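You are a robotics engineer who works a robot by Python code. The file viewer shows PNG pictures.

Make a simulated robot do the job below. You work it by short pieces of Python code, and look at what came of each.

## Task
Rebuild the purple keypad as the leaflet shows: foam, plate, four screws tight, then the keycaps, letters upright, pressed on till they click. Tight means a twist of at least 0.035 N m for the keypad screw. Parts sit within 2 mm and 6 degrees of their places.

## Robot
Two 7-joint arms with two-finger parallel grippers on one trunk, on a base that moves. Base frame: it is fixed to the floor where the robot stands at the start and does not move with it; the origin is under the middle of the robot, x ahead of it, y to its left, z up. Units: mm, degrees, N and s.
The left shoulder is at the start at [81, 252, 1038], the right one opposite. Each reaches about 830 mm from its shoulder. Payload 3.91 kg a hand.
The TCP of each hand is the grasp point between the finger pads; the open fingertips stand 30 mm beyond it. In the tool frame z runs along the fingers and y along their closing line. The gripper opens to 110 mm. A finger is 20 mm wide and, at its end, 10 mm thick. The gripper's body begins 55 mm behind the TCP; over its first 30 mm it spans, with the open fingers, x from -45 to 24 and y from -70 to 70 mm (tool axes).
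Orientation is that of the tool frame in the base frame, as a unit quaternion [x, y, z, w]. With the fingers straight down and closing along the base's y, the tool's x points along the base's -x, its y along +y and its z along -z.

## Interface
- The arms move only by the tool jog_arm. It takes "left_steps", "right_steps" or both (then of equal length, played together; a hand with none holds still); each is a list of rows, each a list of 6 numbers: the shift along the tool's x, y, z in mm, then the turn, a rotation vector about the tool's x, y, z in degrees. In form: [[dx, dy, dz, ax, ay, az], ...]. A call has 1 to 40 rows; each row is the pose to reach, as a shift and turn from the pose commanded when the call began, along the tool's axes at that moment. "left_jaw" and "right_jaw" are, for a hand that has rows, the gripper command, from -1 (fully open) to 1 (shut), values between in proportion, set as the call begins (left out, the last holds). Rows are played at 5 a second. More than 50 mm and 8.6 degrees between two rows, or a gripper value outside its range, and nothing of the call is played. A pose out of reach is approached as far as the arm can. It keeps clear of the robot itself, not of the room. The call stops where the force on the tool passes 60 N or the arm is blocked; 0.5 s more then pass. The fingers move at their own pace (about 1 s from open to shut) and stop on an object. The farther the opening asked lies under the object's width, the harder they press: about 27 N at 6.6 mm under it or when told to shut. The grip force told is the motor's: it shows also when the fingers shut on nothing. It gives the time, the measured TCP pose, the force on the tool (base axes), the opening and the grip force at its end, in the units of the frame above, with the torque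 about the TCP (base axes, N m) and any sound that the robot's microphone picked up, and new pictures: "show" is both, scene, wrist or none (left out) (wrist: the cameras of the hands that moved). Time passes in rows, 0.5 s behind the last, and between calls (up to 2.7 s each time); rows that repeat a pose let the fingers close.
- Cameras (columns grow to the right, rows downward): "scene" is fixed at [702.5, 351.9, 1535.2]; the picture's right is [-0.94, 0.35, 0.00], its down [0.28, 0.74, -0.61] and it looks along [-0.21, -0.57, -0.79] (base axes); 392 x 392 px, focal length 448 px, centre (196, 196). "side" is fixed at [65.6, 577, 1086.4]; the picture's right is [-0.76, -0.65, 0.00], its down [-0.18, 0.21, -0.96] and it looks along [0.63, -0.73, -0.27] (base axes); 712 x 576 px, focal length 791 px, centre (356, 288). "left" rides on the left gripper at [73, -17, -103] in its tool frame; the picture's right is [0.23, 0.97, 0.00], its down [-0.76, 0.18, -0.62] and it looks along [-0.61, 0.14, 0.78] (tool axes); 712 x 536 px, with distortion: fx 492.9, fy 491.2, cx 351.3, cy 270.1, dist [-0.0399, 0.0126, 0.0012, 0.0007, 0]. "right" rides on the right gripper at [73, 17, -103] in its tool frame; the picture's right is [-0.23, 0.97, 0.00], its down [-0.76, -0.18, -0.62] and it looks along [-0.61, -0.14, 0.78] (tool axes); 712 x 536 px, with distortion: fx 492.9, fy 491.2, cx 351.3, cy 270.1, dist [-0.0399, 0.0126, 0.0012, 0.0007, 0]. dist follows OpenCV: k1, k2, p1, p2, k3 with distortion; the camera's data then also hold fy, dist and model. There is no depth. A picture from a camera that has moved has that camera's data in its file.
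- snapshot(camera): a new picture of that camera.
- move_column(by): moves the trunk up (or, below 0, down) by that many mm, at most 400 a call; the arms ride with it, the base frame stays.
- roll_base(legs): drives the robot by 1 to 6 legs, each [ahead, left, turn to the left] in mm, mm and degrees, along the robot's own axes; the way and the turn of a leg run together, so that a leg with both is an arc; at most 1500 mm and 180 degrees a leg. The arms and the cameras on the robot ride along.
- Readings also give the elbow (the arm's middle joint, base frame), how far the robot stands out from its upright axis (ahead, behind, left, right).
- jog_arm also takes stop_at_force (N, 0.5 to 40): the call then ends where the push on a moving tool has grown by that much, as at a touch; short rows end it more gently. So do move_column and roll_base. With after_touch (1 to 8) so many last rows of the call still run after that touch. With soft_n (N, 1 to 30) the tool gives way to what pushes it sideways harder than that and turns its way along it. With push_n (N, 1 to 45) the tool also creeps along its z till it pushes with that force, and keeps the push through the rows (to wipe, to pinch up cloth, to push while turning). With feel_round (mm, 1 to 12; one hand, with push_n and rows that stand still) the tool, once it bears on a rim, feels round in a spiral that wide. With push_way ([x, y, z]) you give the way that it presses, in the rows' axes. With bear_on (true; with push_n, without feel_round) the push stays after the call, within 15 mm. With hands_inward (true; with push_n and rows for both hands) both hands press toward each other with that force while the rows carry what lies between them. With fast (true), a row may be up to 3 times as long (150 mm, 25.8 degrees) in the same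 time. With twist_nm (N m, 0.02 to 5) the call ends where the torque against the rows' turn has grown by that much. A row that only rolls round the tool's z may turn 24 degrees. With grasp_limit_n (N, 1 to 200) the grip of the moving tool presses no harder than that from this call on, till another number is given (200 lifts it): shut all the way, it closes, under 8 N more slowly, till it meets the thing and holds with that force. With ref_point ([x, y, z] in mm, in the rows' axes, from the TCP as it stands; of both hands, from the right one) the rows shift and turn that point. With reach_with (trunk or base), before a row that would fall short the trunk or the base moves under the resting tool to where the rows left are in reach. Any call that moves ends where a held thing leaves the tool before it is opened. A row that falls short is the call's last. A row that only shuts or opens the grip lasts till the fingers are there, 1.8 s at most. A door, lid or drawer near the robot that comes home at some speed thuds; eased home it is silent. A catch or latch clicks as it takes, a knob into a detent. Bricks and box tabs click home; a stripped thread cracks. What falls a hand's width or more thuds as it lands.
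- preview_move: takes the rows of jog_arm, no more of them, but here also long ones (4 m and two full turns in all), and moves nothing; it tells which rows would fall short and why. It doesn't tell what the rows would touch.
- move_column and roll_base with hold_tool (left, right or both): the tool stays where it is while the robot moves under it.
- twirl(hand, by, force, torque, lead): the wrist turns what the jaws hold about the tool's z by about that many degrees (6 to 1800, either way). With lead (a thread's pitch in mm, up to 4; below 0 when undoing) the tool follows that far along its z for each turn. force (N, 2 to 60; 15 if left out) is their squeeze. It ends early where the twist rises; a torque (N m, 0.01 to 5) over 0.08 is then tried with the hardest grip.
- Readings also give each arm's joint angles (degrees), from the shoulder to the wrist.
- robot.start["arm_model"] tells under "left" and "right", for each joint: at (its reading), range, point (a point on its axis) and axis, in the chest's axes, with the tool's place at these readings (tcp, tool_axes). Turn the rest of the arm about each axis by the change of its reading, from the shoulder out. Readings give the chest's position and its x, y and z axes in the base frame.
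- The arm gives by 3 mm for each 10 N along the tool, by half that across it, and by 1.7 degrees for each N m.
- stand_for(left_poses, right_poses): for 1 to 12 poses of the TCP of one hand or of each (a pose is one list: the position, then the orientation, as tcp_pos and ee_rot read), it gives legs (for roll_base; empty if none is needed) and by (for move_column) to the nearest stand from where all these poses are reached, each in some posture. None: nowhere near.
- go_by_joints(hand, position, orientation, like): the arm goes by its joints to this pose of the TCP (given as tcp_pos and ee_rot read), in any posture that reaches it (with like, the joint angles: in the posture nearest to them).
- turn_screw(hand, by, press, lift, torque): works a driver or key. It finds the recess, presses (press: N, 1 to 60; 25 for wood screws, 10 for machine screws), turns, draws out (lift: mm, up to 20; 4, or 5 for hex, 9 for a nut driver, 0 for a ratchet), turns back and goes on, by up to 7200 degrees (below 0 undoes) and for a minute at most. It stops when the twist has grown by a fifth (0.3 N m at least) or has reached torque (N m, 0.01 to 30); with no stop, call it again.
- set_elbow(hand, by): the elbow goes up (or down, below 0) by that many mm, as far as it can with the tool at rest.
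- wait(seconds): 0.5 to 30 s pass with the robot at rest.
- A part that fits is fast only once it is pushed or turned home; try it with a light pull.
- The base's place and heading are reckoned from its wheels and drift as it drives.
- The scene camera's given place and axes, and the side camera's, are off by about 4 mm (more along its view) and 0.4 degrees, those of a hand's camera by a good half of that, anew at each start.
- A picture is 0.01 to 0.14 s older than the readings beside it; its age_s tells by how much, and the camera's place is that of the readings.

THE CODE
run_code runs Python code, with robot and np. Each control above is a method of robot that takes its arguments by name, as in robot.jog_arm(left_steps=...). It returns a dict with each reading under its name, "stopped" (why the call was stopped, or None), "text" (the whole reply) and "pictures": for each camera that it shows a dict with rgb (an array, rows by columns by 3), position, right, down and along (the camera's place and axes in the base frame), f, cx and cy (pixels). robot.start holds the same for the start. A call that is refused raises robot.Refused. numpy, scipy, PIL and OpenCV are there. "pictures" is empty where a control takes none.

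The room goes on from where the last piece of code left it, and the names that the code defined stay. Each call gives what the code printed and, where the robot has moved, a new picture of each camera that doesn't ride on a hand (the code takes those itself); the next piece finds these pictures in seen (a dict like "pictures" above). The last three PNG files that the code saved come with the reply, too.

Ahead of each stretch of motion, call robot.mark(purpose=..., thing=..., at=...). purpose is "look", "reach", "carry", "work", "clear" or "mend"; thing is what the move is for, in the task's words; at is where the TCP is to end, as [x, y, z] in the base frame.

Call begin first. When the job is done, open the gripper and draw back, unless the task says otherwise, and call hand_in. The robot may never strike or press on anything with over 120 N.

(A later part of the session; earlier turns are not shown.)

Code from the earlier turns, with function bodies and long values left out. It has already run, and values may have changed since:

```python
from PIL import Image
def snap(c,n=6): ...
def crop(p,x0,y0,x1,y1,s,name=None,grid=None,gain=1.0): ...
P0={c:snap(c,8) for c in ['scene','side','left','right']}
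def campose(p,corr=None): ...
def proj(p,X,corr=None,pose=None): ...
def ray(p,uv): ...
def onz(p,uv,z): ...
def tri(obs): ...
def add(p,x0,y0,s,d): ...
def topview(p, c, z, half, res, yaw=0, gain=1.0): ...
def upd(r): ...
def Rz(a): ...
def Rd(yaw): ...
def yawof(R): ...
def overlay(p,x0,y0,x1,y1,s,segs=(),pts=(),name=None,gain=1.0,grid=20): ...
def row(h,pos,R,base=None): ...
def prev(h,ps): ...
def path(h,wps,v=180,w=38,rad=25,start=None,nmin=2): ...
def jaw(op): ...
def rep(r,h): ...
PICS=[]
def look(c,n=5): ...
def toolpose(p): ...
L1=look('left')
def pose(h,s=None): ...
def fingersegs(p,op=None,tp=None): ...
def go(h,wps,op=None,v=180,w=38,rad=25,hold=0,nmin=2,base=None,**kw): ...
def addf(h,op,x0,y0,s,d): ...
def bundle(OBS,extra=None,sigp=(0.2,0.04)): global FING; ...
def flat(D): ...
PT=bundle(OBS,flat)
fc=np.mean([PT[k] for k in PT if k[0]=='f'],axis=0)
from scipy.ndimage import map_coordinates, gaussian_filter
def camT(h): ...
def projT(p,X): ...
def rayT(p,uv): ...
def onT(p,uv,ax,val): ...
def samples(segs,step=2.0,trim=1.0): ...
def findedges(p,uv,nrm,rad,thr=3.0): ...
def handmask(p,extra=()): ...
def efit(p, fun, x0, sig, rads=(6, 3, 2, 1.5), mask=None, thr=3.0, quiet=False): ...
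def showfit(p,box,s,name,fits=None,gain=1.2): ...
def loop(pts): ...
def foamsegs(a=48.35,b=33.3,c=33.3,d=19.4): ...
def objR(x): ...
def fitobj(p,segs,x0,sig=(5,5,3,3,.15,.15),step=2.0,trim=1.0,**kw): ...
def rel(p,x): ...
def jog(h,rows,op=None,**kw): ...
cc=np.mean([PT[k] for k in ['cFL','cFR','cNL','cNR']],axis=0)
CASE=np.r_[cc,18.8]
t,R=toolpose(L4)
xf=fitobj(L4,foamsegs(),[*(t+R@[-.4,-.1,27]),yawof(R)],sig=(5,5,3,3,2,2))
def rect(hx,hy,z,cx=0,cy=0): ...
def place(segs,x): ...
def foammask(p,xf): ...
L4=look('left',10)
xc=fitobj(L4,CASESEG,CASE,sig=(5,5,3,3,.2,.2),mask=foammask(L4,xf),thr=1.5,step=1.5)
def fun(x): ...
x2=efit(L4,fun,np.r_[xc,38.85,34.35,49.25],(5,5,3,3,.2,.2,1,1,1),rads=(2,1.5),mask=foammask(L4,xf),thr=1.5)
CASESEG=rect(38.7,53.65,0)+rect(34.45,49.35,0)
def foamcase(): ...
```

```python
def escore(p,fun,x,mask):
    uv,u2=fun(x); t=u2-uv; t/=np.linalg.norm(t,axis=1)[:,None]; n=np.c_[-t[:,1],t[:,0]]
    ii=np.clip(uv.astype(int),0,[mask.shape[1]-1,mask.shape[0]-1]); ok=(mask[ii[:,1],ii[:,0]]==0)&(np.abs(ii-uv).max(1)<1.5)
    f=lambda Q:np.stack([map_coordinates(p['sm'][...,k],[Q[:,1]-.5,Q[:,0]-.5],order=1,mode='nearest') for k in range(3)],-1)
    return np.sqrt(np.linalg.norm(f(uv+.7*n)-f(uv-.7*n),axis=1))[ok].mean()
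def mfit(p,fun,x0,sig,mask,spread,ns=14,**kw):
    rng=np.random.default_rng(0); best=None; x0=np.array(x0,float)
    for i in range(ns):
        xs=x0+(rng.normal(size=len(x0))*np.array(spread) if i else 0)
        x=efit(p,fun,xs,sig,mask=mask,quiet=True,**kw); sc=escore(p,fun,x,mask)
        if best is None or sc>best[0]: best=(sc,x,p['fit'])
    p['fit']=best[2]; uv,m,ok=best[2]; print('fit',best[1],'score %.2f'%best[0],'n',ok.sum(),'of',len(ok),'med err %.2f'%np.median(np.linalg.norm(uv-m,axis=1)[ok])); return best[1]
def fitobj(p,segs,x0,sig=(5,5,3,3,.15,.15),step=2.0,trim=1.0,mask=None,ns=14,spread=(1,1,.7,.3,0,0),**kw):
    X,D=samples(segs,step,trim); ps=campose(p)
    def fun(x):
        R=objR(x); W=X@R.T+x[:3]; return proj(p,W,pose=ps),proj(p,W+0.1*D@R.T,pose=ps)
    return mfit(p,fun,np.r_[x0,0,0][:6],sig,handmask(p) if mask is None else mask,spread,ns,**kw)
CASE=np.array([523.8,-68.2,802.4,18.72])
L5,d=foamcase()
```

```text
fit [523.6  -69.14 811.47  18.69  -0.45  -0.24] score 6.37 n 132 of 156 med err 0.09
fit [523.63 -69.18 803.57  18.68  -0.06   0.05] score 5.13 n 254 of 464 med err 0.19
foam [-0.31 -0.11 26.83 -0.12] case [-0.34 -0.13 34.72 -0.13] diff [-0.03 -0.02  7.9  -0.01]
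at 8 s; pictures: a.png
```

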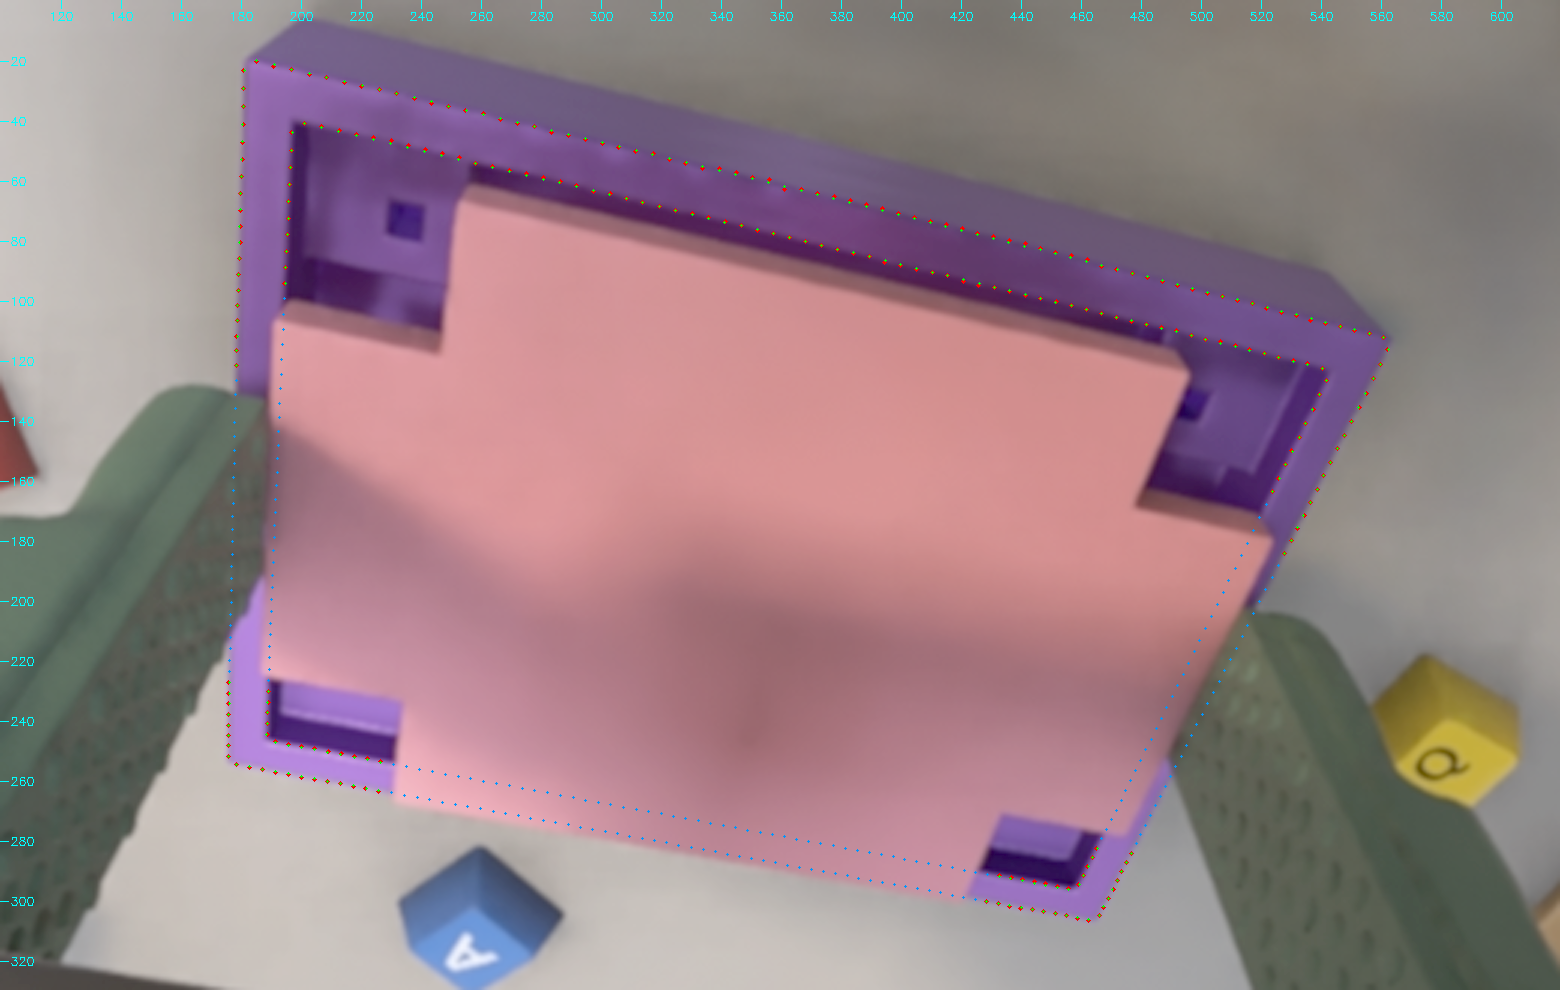

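```python
r=jog('left',[[0,0,z,0,0,0] for z in (1.5,3,3.8,4.4,5,5.6,6.2)],stop_at_force=2.5)
print(r['text'])
L6,d=foamcase()
```

```text
t=10.4 left pos [524.06 -68.67 831.46] yaw 18.81 tilt [-0.07 -0.04] F [0.1, -0.8, -0.8] T [-0.02, 0.01, 0.02] op 96.5 gf 8.1 q [124.4, -0.6, -93.9, 74.1, -88.2, 86.3, -86.7] stopped: stopped in row 7 (left hand): the force on the tool changed by as much as was asked; the commanded pose now lies on the row's line, as far along as the tool got
   | left joints allow a turn about the tool's z of: [80.0, -260.0]
   | stopped in row 7 (left hand): the force on the tool changed by as much as was asked; the commanded pose now lies on the row's line, as far along as the tool got
time_s: 10.4
left_tcp_pos: [524.0, -69.3, 831.8]
left_ee_rot: [-0.162, 0.987, -0.001, 0.001]
left_force: [0.1, -0.8, -0.8]
left_torque: [-0.02, 0.01, 0.02]
left_opening: 96.5
left_grasp_force: 8.1
left_joint angles: [124.4, -0.6, -93.9, 74.1, -88.2, 86.3, -86.7]
left_elbow: [413.3, 217.6, 1037.1]
right_tcp_pos: [445.5, -331.9, 1058.7]
right_ee_rot: [0.0, 1.0, 0.0, 0.001]
right_force: [-0.8, -0.1, 0.2]
right_torque: [0.0, 0.02, -0.01]
right_opening: 109.9
right_grasp_force: 0.1
right_joint angles: [14.4, 131.2, 34.5, 107.1, 129.3, -86.6, 35.4]
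right_elbow: [180.5, -493.3, 1244.1]
left joints allow a turn about the tool's z of: [80.0, -260.0]
trunk travel left (down, up): [-299.0, 216.0]
robot x, y, heading: [-2.3, -0.8, 0.2]
stands out: [572.0, 316.0, 308.0, 573.0]
chest position: [64.4, -0.3, 1048.3]
chest axes: [[0.8321, 0.0, -0.5547], [0.0, 1.0, 0.0], [0.5547, 0.0, 0.8321]]
stopped in row 7 (left hand): the force on the tool changed by as much as was asked; the commanded pose now lies on the row's line, as far along as the tool got
fit [524.3  -68.71 804.69  18.69  -0.28  -0.3 ] score 7.05 n 132 of 156 med err 0.09
fit [524.42 -68.4  802.25  18.73  -0.1    0.1 ] score 5.21 n 268 of 464 med err 0.13
foam [-0.26 -0.11 26.78 -0.12] case [-0.47  0.14 29.21 -0.08] diff [-0.21  0.25  2.44  0.04]
at 10 s; pictures: scene, side, a.png
```

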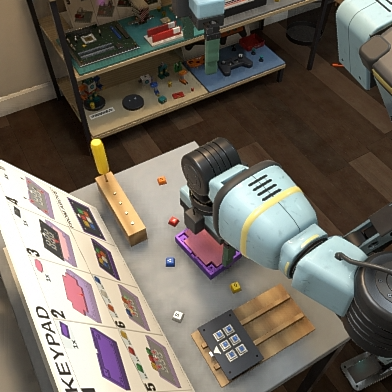

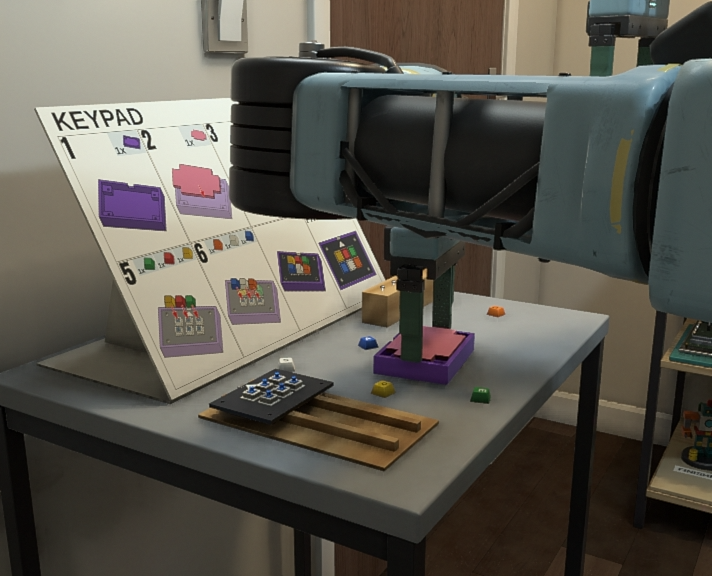

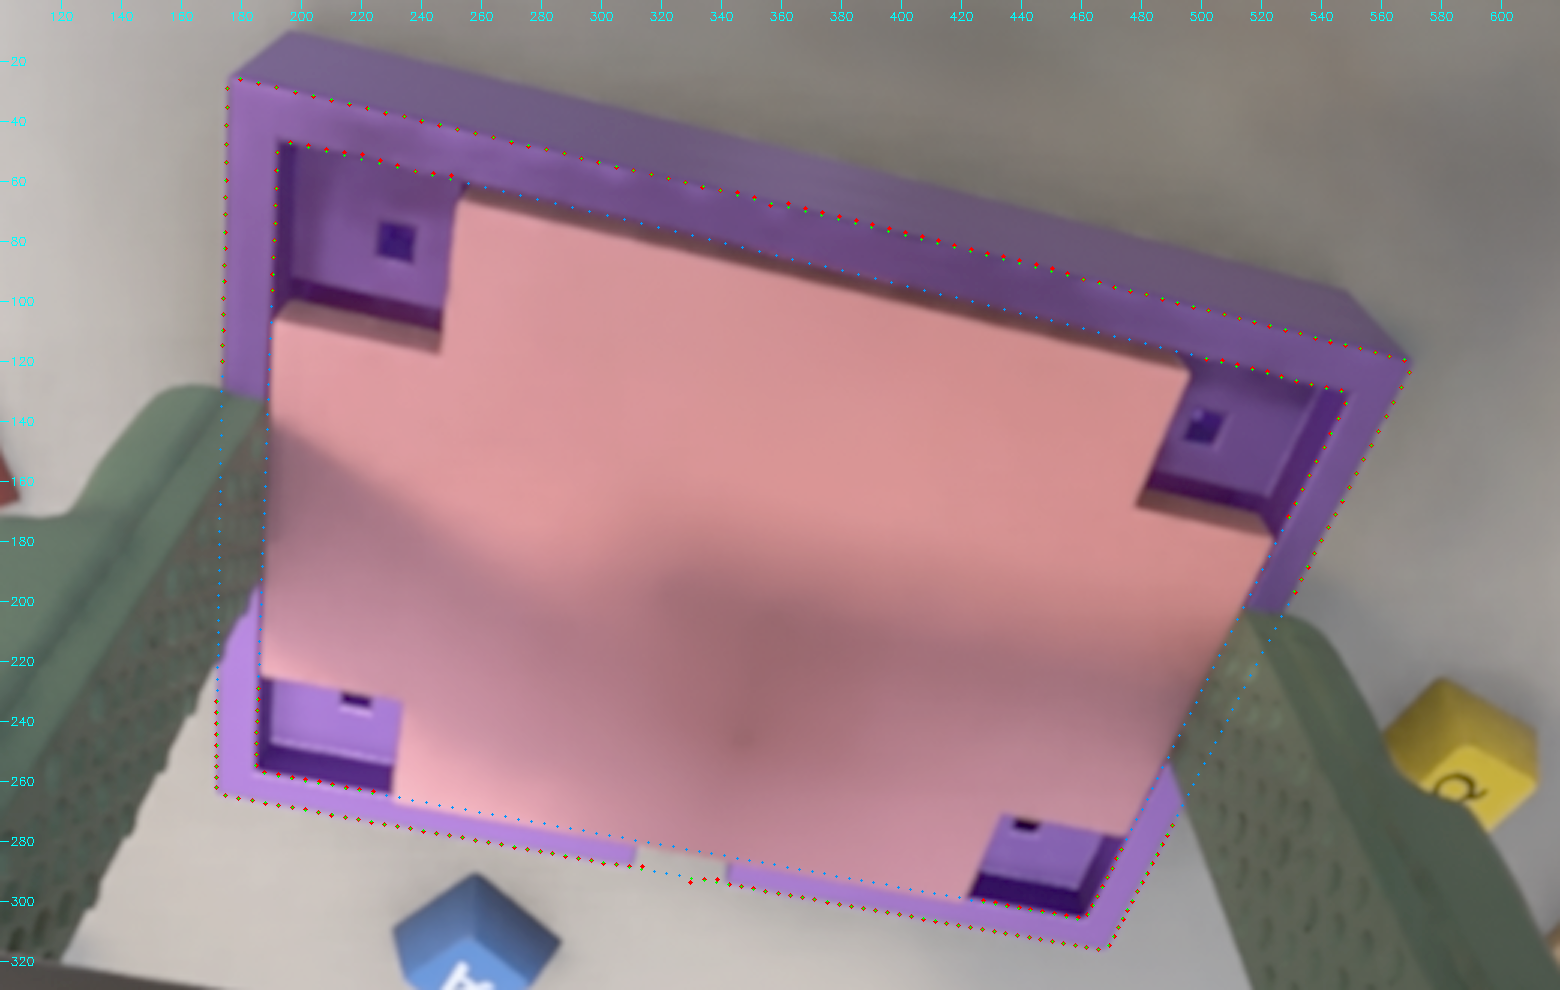

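```python
robot.mark(purpose='clear',thing='foam',at=[524,-68.6,832.3])
r=jog('left',[[-.1,.15,-.5,0,0,0]],op=102)
L7=look('left',8)
xc=fitobj(L7,CASESEG,CASE,sig=(5,5,3,3,.2,.2),thr=1.5,step=1.5); print(rel(L7,xc))
overlay(L7,100,0,620,330,3,name='a.png',gain=1.4)
S7=look('side'); crop(S7,350,290,510,410,8,'b.png',gain=1.3)
```

```text
t=11.0 left pos [522.97 -67.75 832.06] yaw 18.72 tilt [ 0.24 -0.09] F [0.1, 0.5, 0.7] T [0.06, -0.02, 0.0] op 102.5 gf 0.4 q [124.5, -0.2, -94.0, 74.8, -88.5, 86.0, -86.3] stopped: None
   | left joints allow a turn about the tool's z of: [80.0, -260.0]
fit [523.41 -68.75 802.55  18.64   0.08   0.21] score 5.57 n 423 of 464 med err 0.20
[-0.   -1.   29.52 -0.09]
at 11 s; pictures: scene, side, a.png, b.png
```

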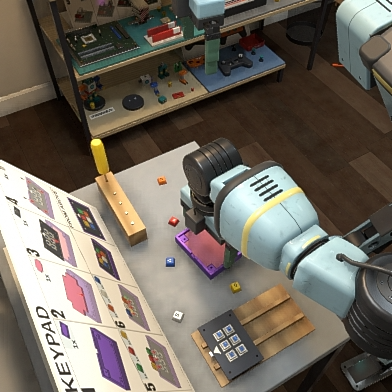

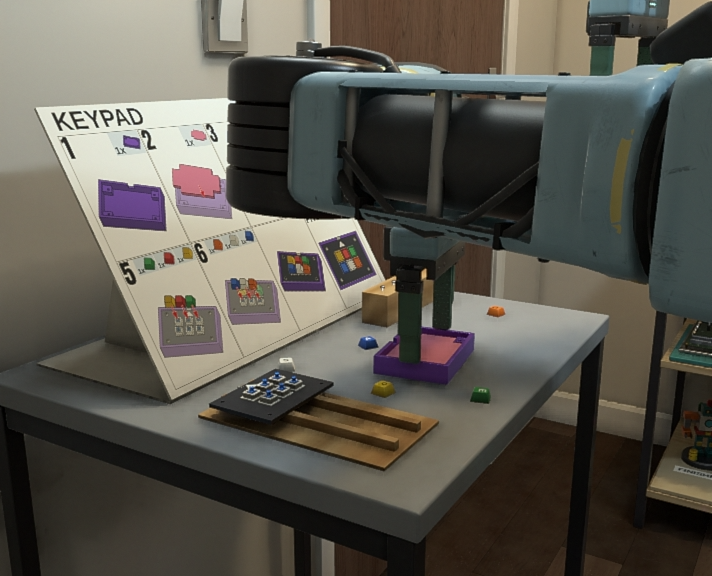

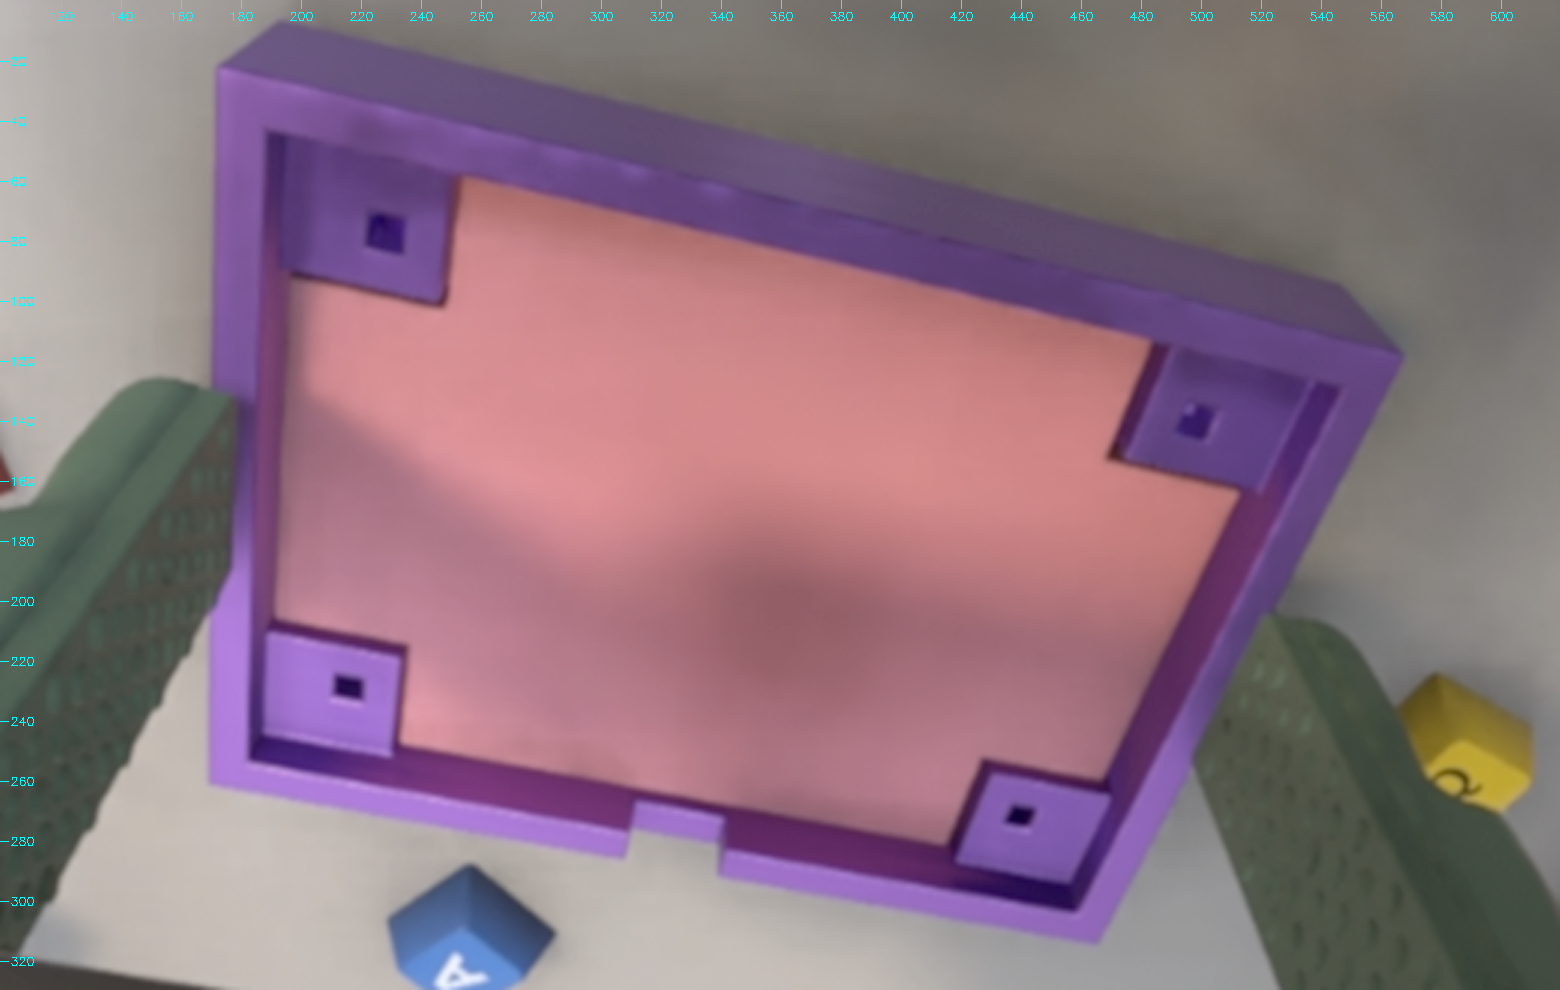

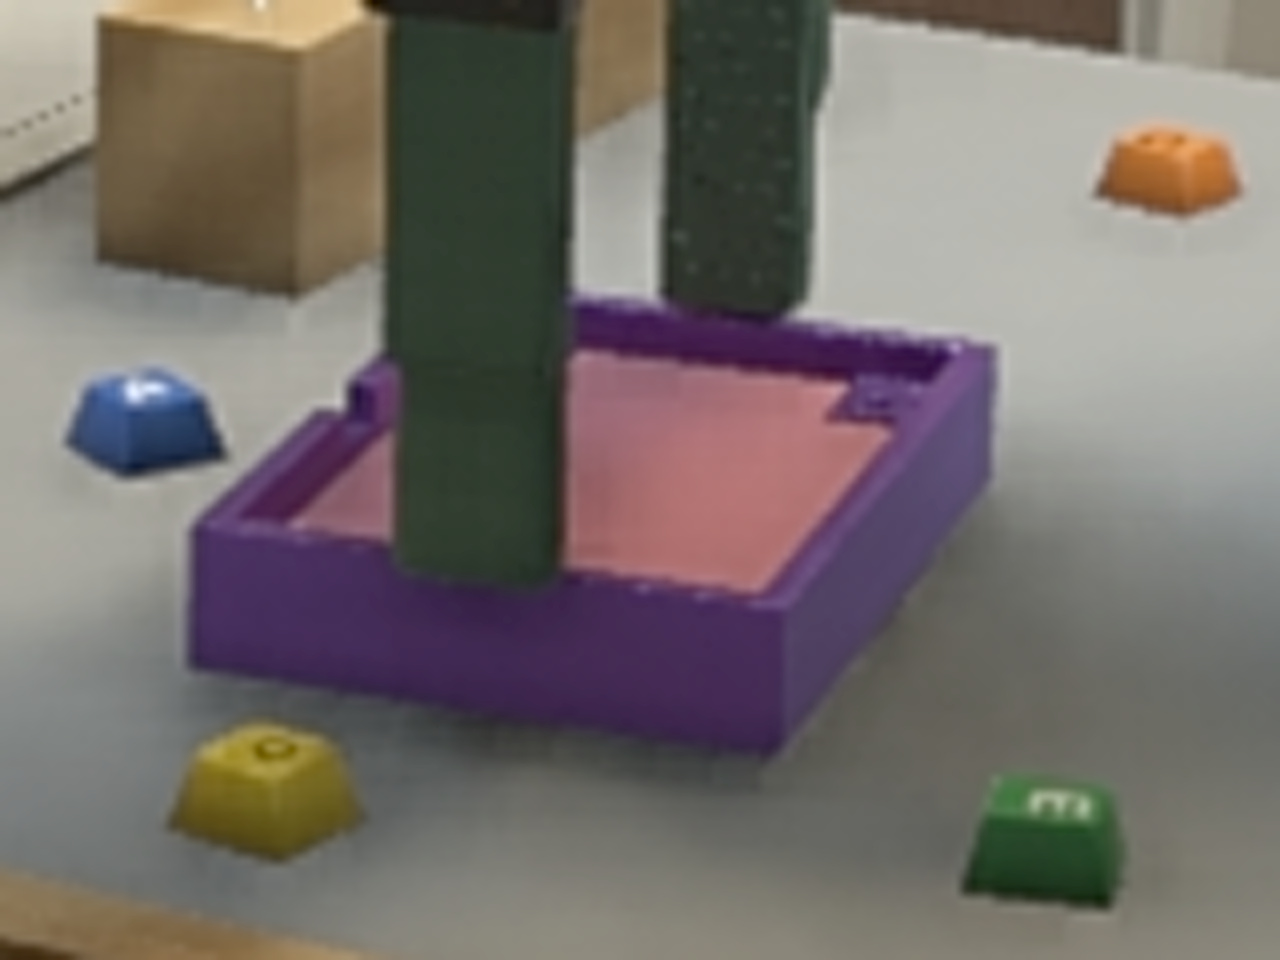

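```python
def inobj(x,P): return objR(np.r_[x,0,0]).T@(np.array(P)-x[:3])
def onobj(p,x,uv,z):
    o,d=ray(p,uv); R=objR(np.r_[x,0,0]); o=R.T@(o-x[:3]); d=R.T@d; return o+d*(z-o[2])/d[2]
for z in (-5,-5.5,-6):
    print(z,[onobj(L7,xc,(100+u/3,v/3),z)[:2] for u,v in [(386,233),(1198,424),(348,690),(1019,819)]])
pc=np.mean([PT[k] for k in ['pFL','pFR','pNL','pNR']],axis=0); PLATE=np.r_[pc,9.87]; print(PLATE)
Image.fromarray(np.vstack([np.hstack([topview(p,pc,pc[2],(45,60),1/6.4,9.87) for p in pp]) for pp in [[P0['scene'],P0['left']],[L1,P0['side']]]])).save('b.png')
robot.mark(purpose='reach',thing='plate',at=[pc[0],pc[1],830])
r=go('left',[(523.5,-68,866,18.7),(pc[0],pc[1],866,9.87),(pc[0],pc[1],848,9.87)],op=64,v=160,rad=18)
L8=look('left',8)
PLSEG=rect(33.6,48.55,0)
xp=fitobj(L8,PLSEG,PLATE,thr=2); print(rel(L8,xp))
showfit(L8,(140,0,580,300),3.5,'a.png',gain=1.4)
```

```text
-5 [array([-26.25, -39.54]), array([-26.01,  39.76]), array([ 25.57, -39.69]), array([25.68, 39.48])]
-5.5 [array([-26.07, -39.63]), array([-25.83,  39.96]), array([ 25.94, -39.77]), array([26.05, 39.68])]
-6 [array([-25.89, -39.71]), array([-25.65,  40.16]), array([ 26.31, -39.86]), array([26.42, 39.88])]
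[557.57 120.78 798.79   9.87]
t=13.5 left pos [554.61 122.98 847.69] yaw 9.93 tilt [ 0.13 -0.05] F [0.7, 0.4, -0.6] T [0.03, -0.02, 0.02] op 66.7 gf 0.2 q [125.3, 27.9, -92.8, 90.8, -88.5, 87.7, -107.2] stopped: None
   | left joints allow a turn about the tool's z of: [60.0, -280.0]
fit [556.47 121.21 799.67   9.98   0.09  -0.06] score 5.85 n 117 of 162 med err 0.07
[-1.43 -2.   48.03  0.05]
at 13 s; pictures: scene, side, b.png, a.png
```

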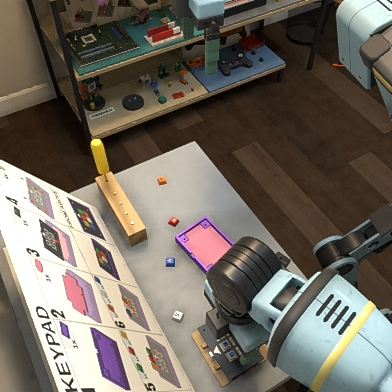

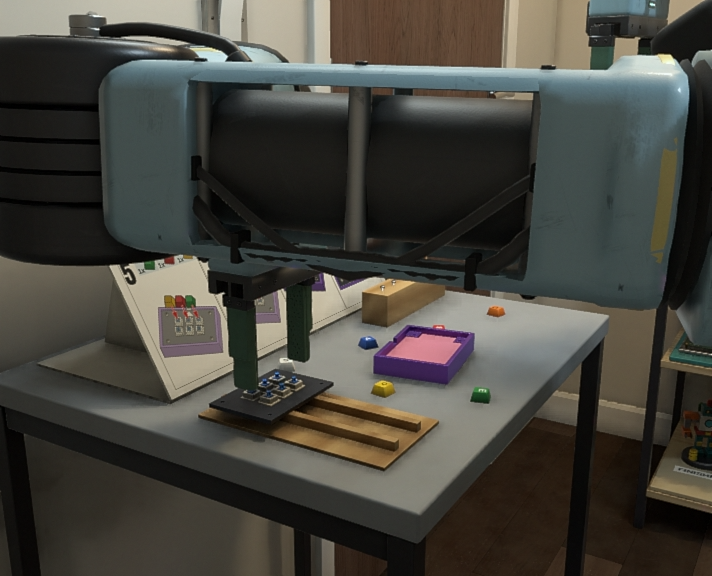

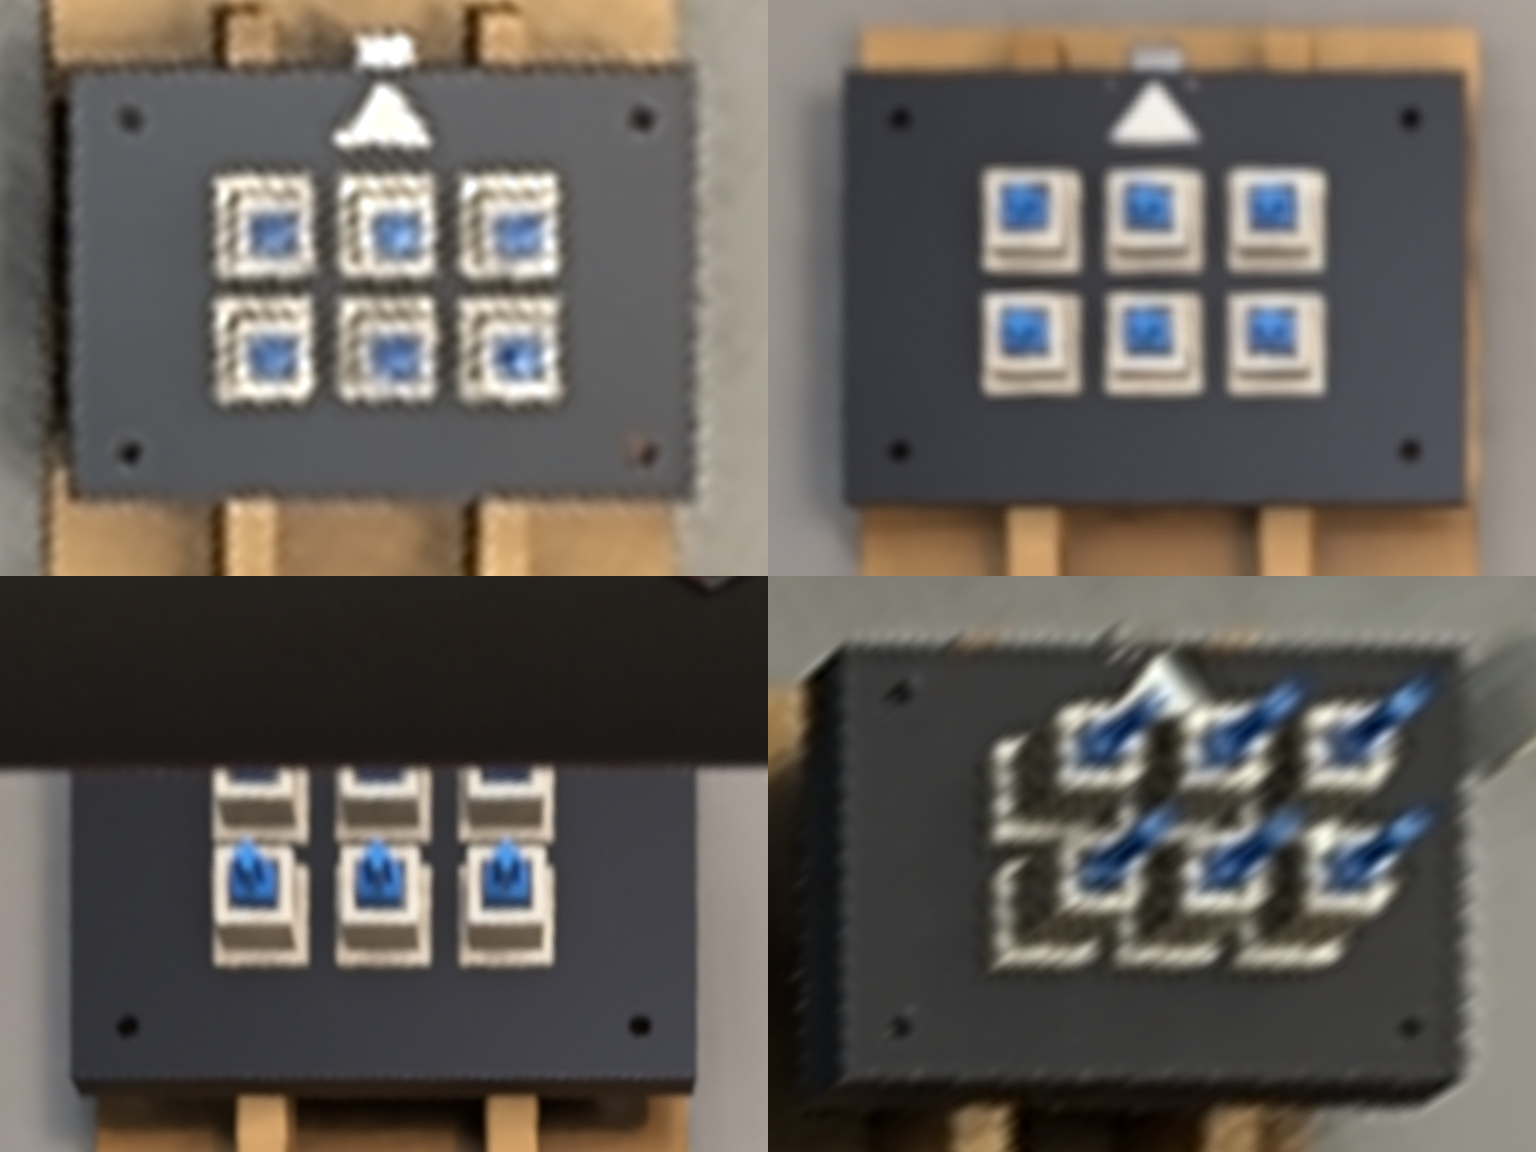

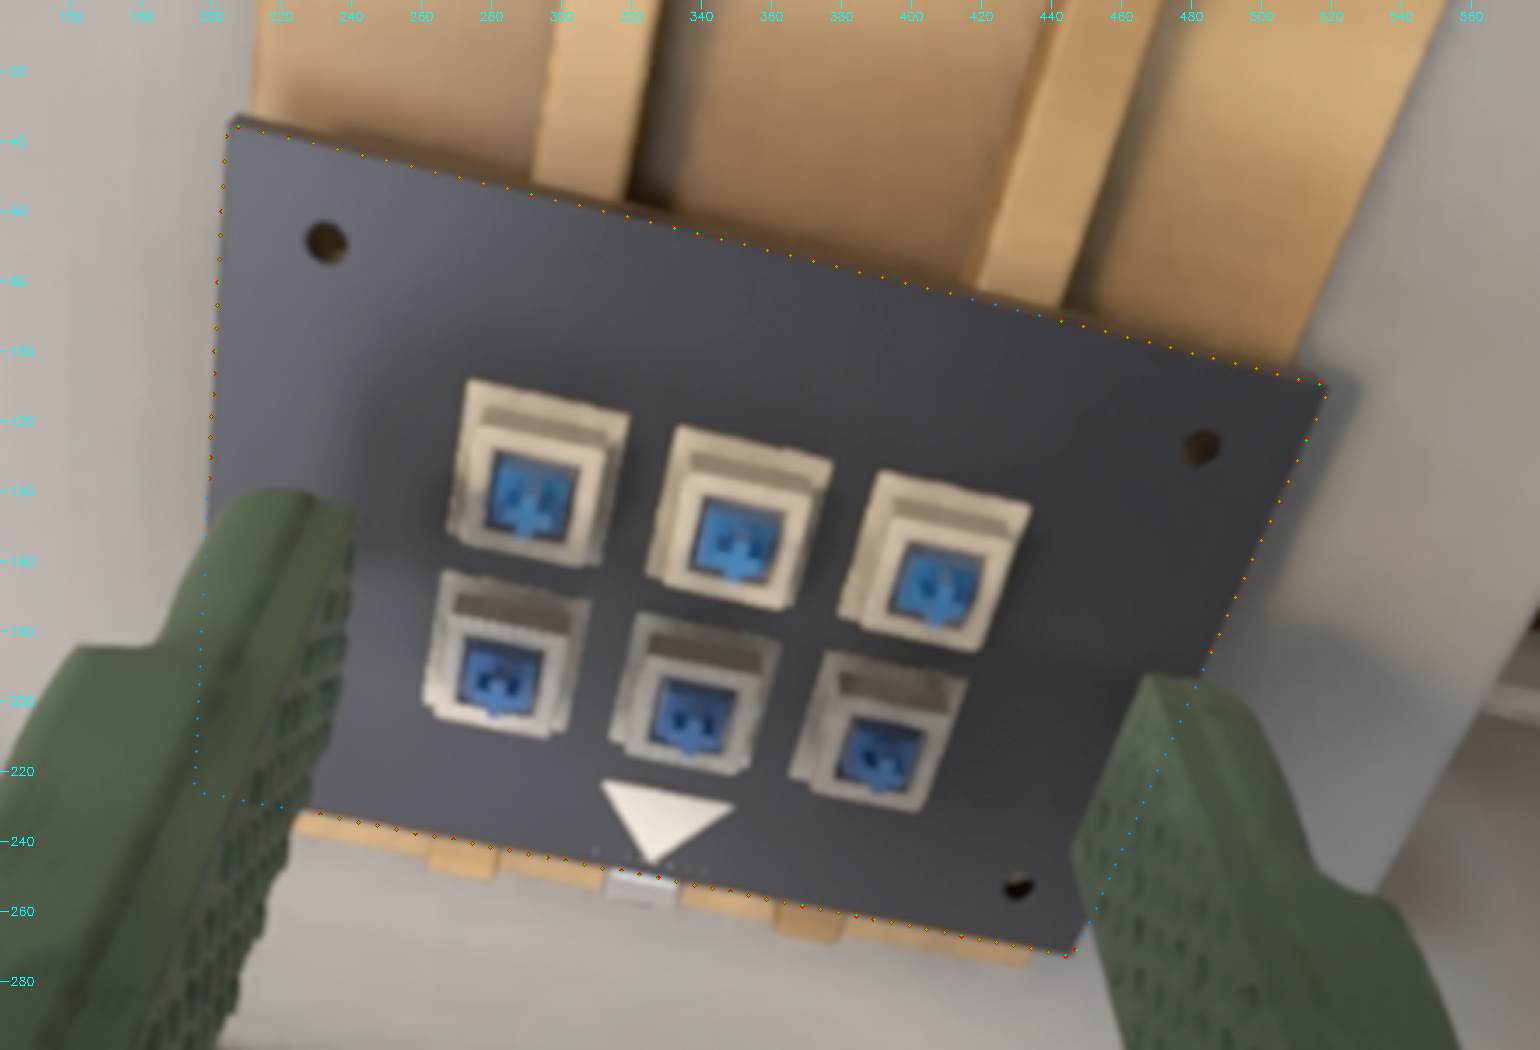

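```python
def ease(d,n=None,v=50,lat=0.6):
    d=np.array(d,float); n=n or max(2,int(np.ceil(np.linalg.norm(d[:3])/v*5+1.5))); out=[]
    for i in range(1,n+1):
        u=i/n; s=u*u*(3-2*u) if n>2 else (0.65 if i==1 else 1); l=min(1,s/lat); out.append([d[0]*l,d[1]*l,d[2]*s,*(d[3:]*l)])
    return out
d=rel(L8,xp)
r=jog('left',ease([d[0],d[1],d[2]-31,0,0,-d[3]]))
L9=look('left',5); xp=fitobj(L9,PLSEG,xp[:4],thr=2); print(rel(L9,xp))
if np.abs(rel(L9,xp)[:3]-[0,0,31]).max()<1.2:
    r=jog('left',[[0,0,0,0,0,0]],op=0,grasp_limit_n=15)
    L10=look('left',5); xp=fitobj(L10,PLSEG,xp[:4],sig=(5,5,3,3,2,2),thr=2); print(rel(L10,xp))
showfit(PICS[-1],(140,0,580,340),3.5,'a.png',gain=1.4)
S=look('side'); crop(S,190,340,350,440,8,'b.png',gain=1.3)
```

```text
t=14.7 left pos [558.17 119.13 829.21] yaw 9.98 tilt [ 0.06 -0.05] F [-1.1, -0.1, -0.5] T [-0.03, -0.02, -0.01] op 63.6 gf 0.0 q [123.7, 27.1, -93.5, 89.7, -89.9, 86.4, -107.5] stopped: None
   | left joints allow a turn about the tool's z of: [60.0, -280.0]
fit [556.59 120.06 798.82  10.02  -0.01  -1.28] score 5.72 n 106 of 162 med err 0.09
[ 1.42  1.22 30.38  0.04]
at 15 s; pictures: scene, side, a.png, b.png
```

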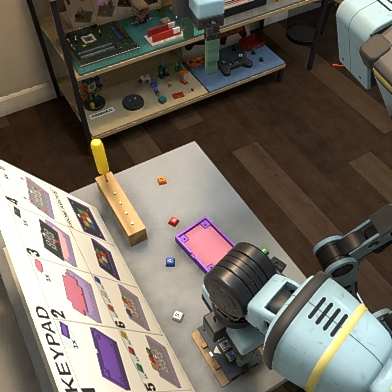

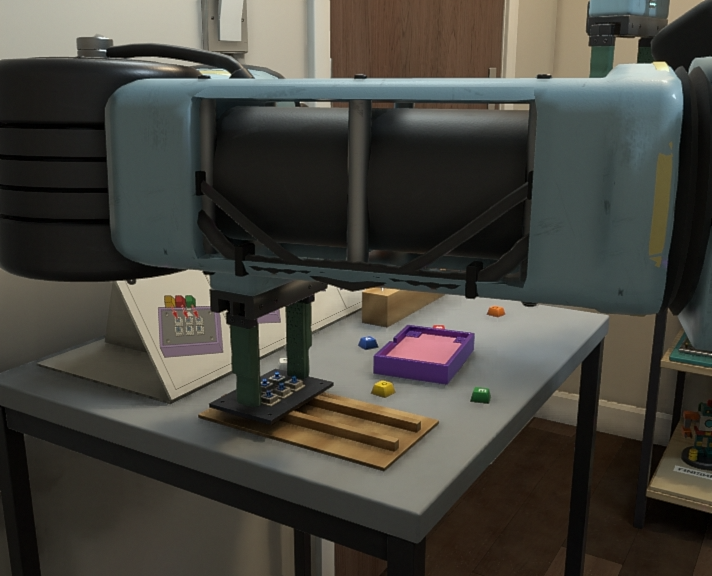

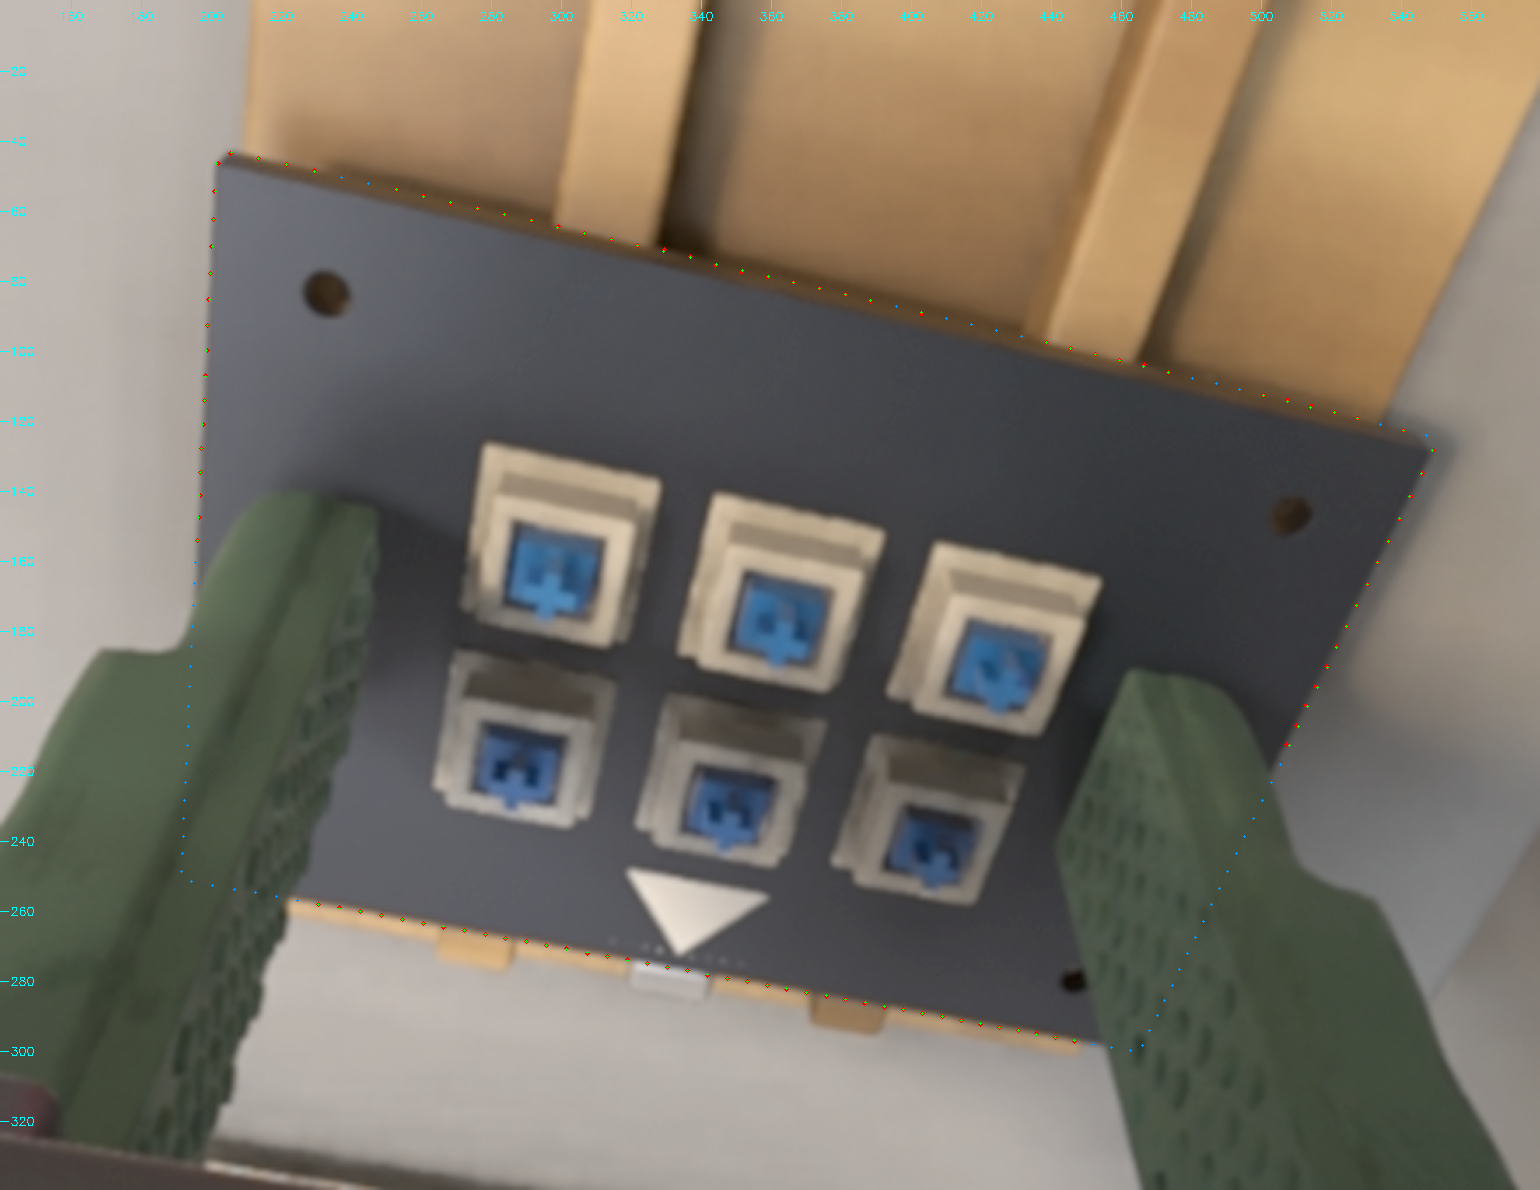

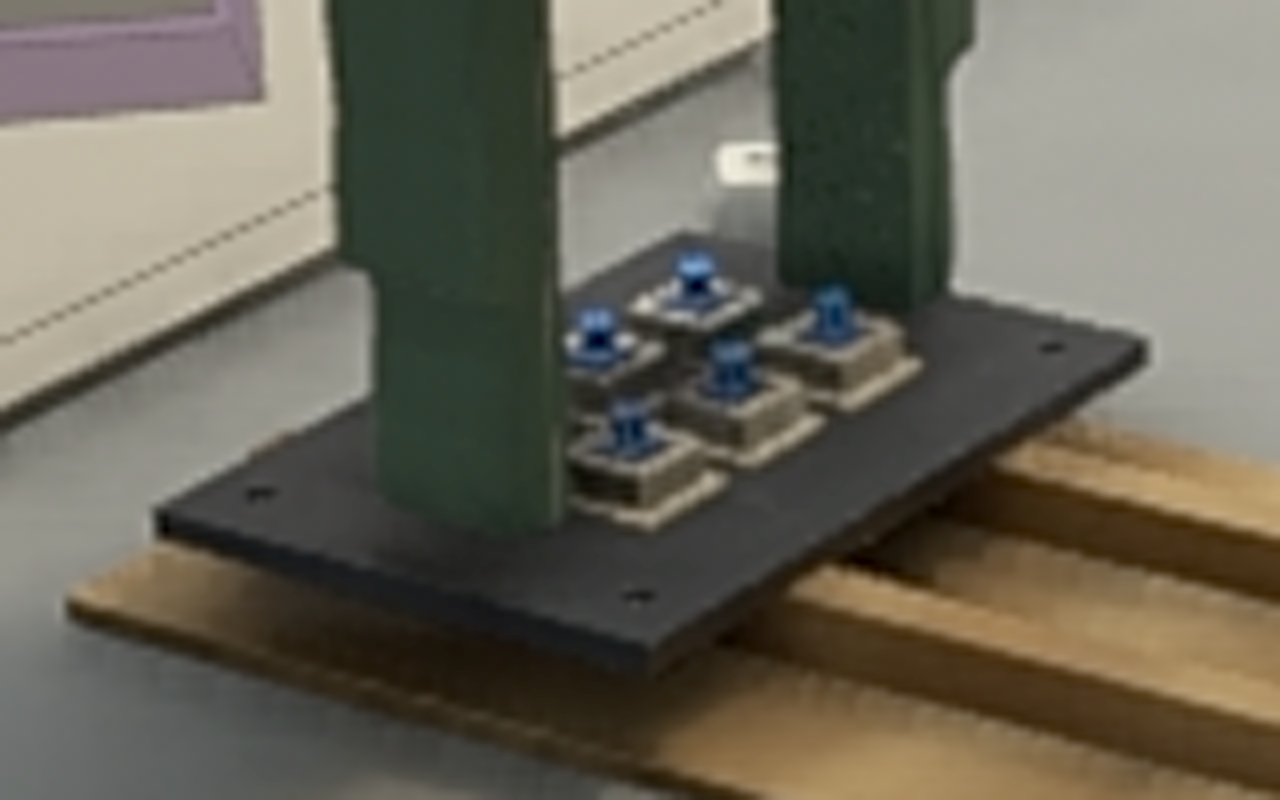

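```python
for i in range(3): print(pose('left')[0])
def circ(cx,cy,z,r,n=10): return loop([(cx+r*np.cos(a)/np.cos(np.pi/n)**.7,cy+r*np.sin(a)/np.cos(np.pi/n)**.7,z) for a in np.arange(n)*2*np.pi/n])
xp8=fitobj(L8,PLSEG,PLATE,thr=2)
print('holes',[onobj(L8,xp8,(140+u/3.5,v/3.5),0)[:2] for u,v in [(326.5,243),(1203,448),(1019,887)]])
print('tri',[onobj(L8,xp8,(140+u/3.5,v/3.5),0)[:2] for u,v in [(599,779),(737,804),(653,865)]])
print('flange',[onobj(L8,xp8,(140+u/3.5,v/3.5),0)[:2] for u,v in [(468,378),(631,414),(676,425),(834,460),(879,470),(1032,504),(443,570),(969,680),(446,536),(788,778)]])
print('holer',onobj(L8,xp8,(140+306/3.5,243/3.5),0),onobj(L8,xp8,(140+347/3.5,243/3.5),0))
for z in (4,4.5,5,5.5,6): print('housing',z,[onobj(L8,xp8,(140+u/3.5,v/3.5),z)[:2] for u,v in [(476,423),(609,451),(662,586),(789,611),(810,792),(918,812),(432,718),(550,739)]])
```

```text
[558.17 119.13 829.21]
[558.17 119.13 829.21]
[558.17 119.13 829.21]
fit [556.47 121.21 799.67   9.98   0.09  -0.06] score 5.85 n 117 of 162 med err 0.07
holes [array([-25.78, -39.65]), array([-25.58,  39.73]), array([25.76, 39.47])]
tri [array([22.47, -7.4 ]), array([22.24,  7.24]), array([32.  ,  0.22])]
flange [array([-16.76, -26.31]), array([-16.75, -11.55]), array([-16.66,  -7.39]), array([-16.69,   7.35]), array([-16.7 ,  11.62]), array([-16.76,  26.36]), array([  2.43, -26.14]), array([ 2.47, 26.36]), array([ -1.14, -26.3 ]), array([17.87, 11.65])]
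holer [-25.4  -41.36   0.  ] [-26.16 -37.95   0.  ]
housing 4 [array([-14.46, -24.76]), array([-14.54, -12.88]), array([-2.64, -5.66]), array([-2.82,  6.51]), array([16.5 , 13.55]), array([16.34, 24.91]), array([ 16.55, -24.91]), array([ 16.31, -13.17])]
housing 4.5 [array([-14.67, -24.73]), array([-14.75, -12.88]), array([-2.89, -5.69]), array([-3.07,  6.44]), array([16.19, 13.45]), array([16.02, 24.77]), array([ 16.24, -24.88]), array([ 15.99, -13.17])]
housing 5 [array([-14.87, -24.69]), array([-14.96, -12.89]), array([-3.14, -5.72]), array([-3.32,  6.37]), array([15.87, 13.36]), array([15.71, 24.64]), array([ 15.92, -24.84]), array([ 15.68, -13.17])]
housing 5.5 [array([-15.08, -24.66]), array([-15.17, -12.89]), array([-3.39, -5.75]), array([-3.57,  6.3 ]), array([15.56, 13.26]), array([15.39, 24.51]), array([ 15.61, -24.8 ]), array([ 15.36, -13.18])]
housing 6 [array([-15.29, -24.62]), array([-15.38, -12.9 ]), array([-3.64, -5.78]), array([-3.82,  6.23]), array([15.24, 13.17]), array([15.08, 24.37]), array([ 15.29, -24.77]), array([ 15.05, -13.18])]
at 15 s; pictures: none, as the robot has not moved
```

```python
CASESEG=rect(38.93,53.93,0)+rect(34.6,49.6,0)
SW={'Q':(9.525,19.05),'W':(9.525,0),'E':(9.525,-19.05),'A':(-9.525,19.05),'S':(-9.525,0),'D':(-9.525,-19.05)}
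HOLES={'FL':(26,40),'FR':(26,-40),'NL':(-26,40),'NR':(-26,-40)}
PLEDGE=[s for i,s in enumerate(rect(34,49,0)) if i!=1]
TRI=loop([(22.55,-7.4,0),(22.55,7.4,0),(32.3,0,0)])
def flange(k): 
    cx,cy=SW[k]; return [((cx-7.4,cy-7.4,0),(cx-7.4,cy+7.4,0)),((cx-7.4,cy-7.42,0),(cx+5,cy-7.42,0)),((cx-7.4,cy+7.42,0),(cx+5,cy+7.42,0))]
PLSEG=PLEDGE+TRI+sum([circ(*HOLES[k],0,1.7) for k in HOLES],[])+sum([flange(k) for k in SW],[])
PLATE=np.array([556.8,121,798.6,9.95])
for p in (L8,L9):
    xp=fitobj(p,PLSEG,PLATE,thr=2,sig=(5,5,3,3,.3,.3)); print(rel(p,xp))
showfit(L9,(140,0,580,340),3.5,'a.png',gain=1.4)
```

```text
fit [557.24 121.48 798.27   9.85  -0.09   0.25] score 6.79 n 262 of 330 med err 0.19
[-2.23 -1.87 49.42 -0.08]
fit [558.3  120.56 797.16   9.92  -0.19   0.35] score 6.64 n 247 of 330 med err 0.31
[-0.35  1.42 32.05 -0.05]
at 15 s; pictures: a.png
```

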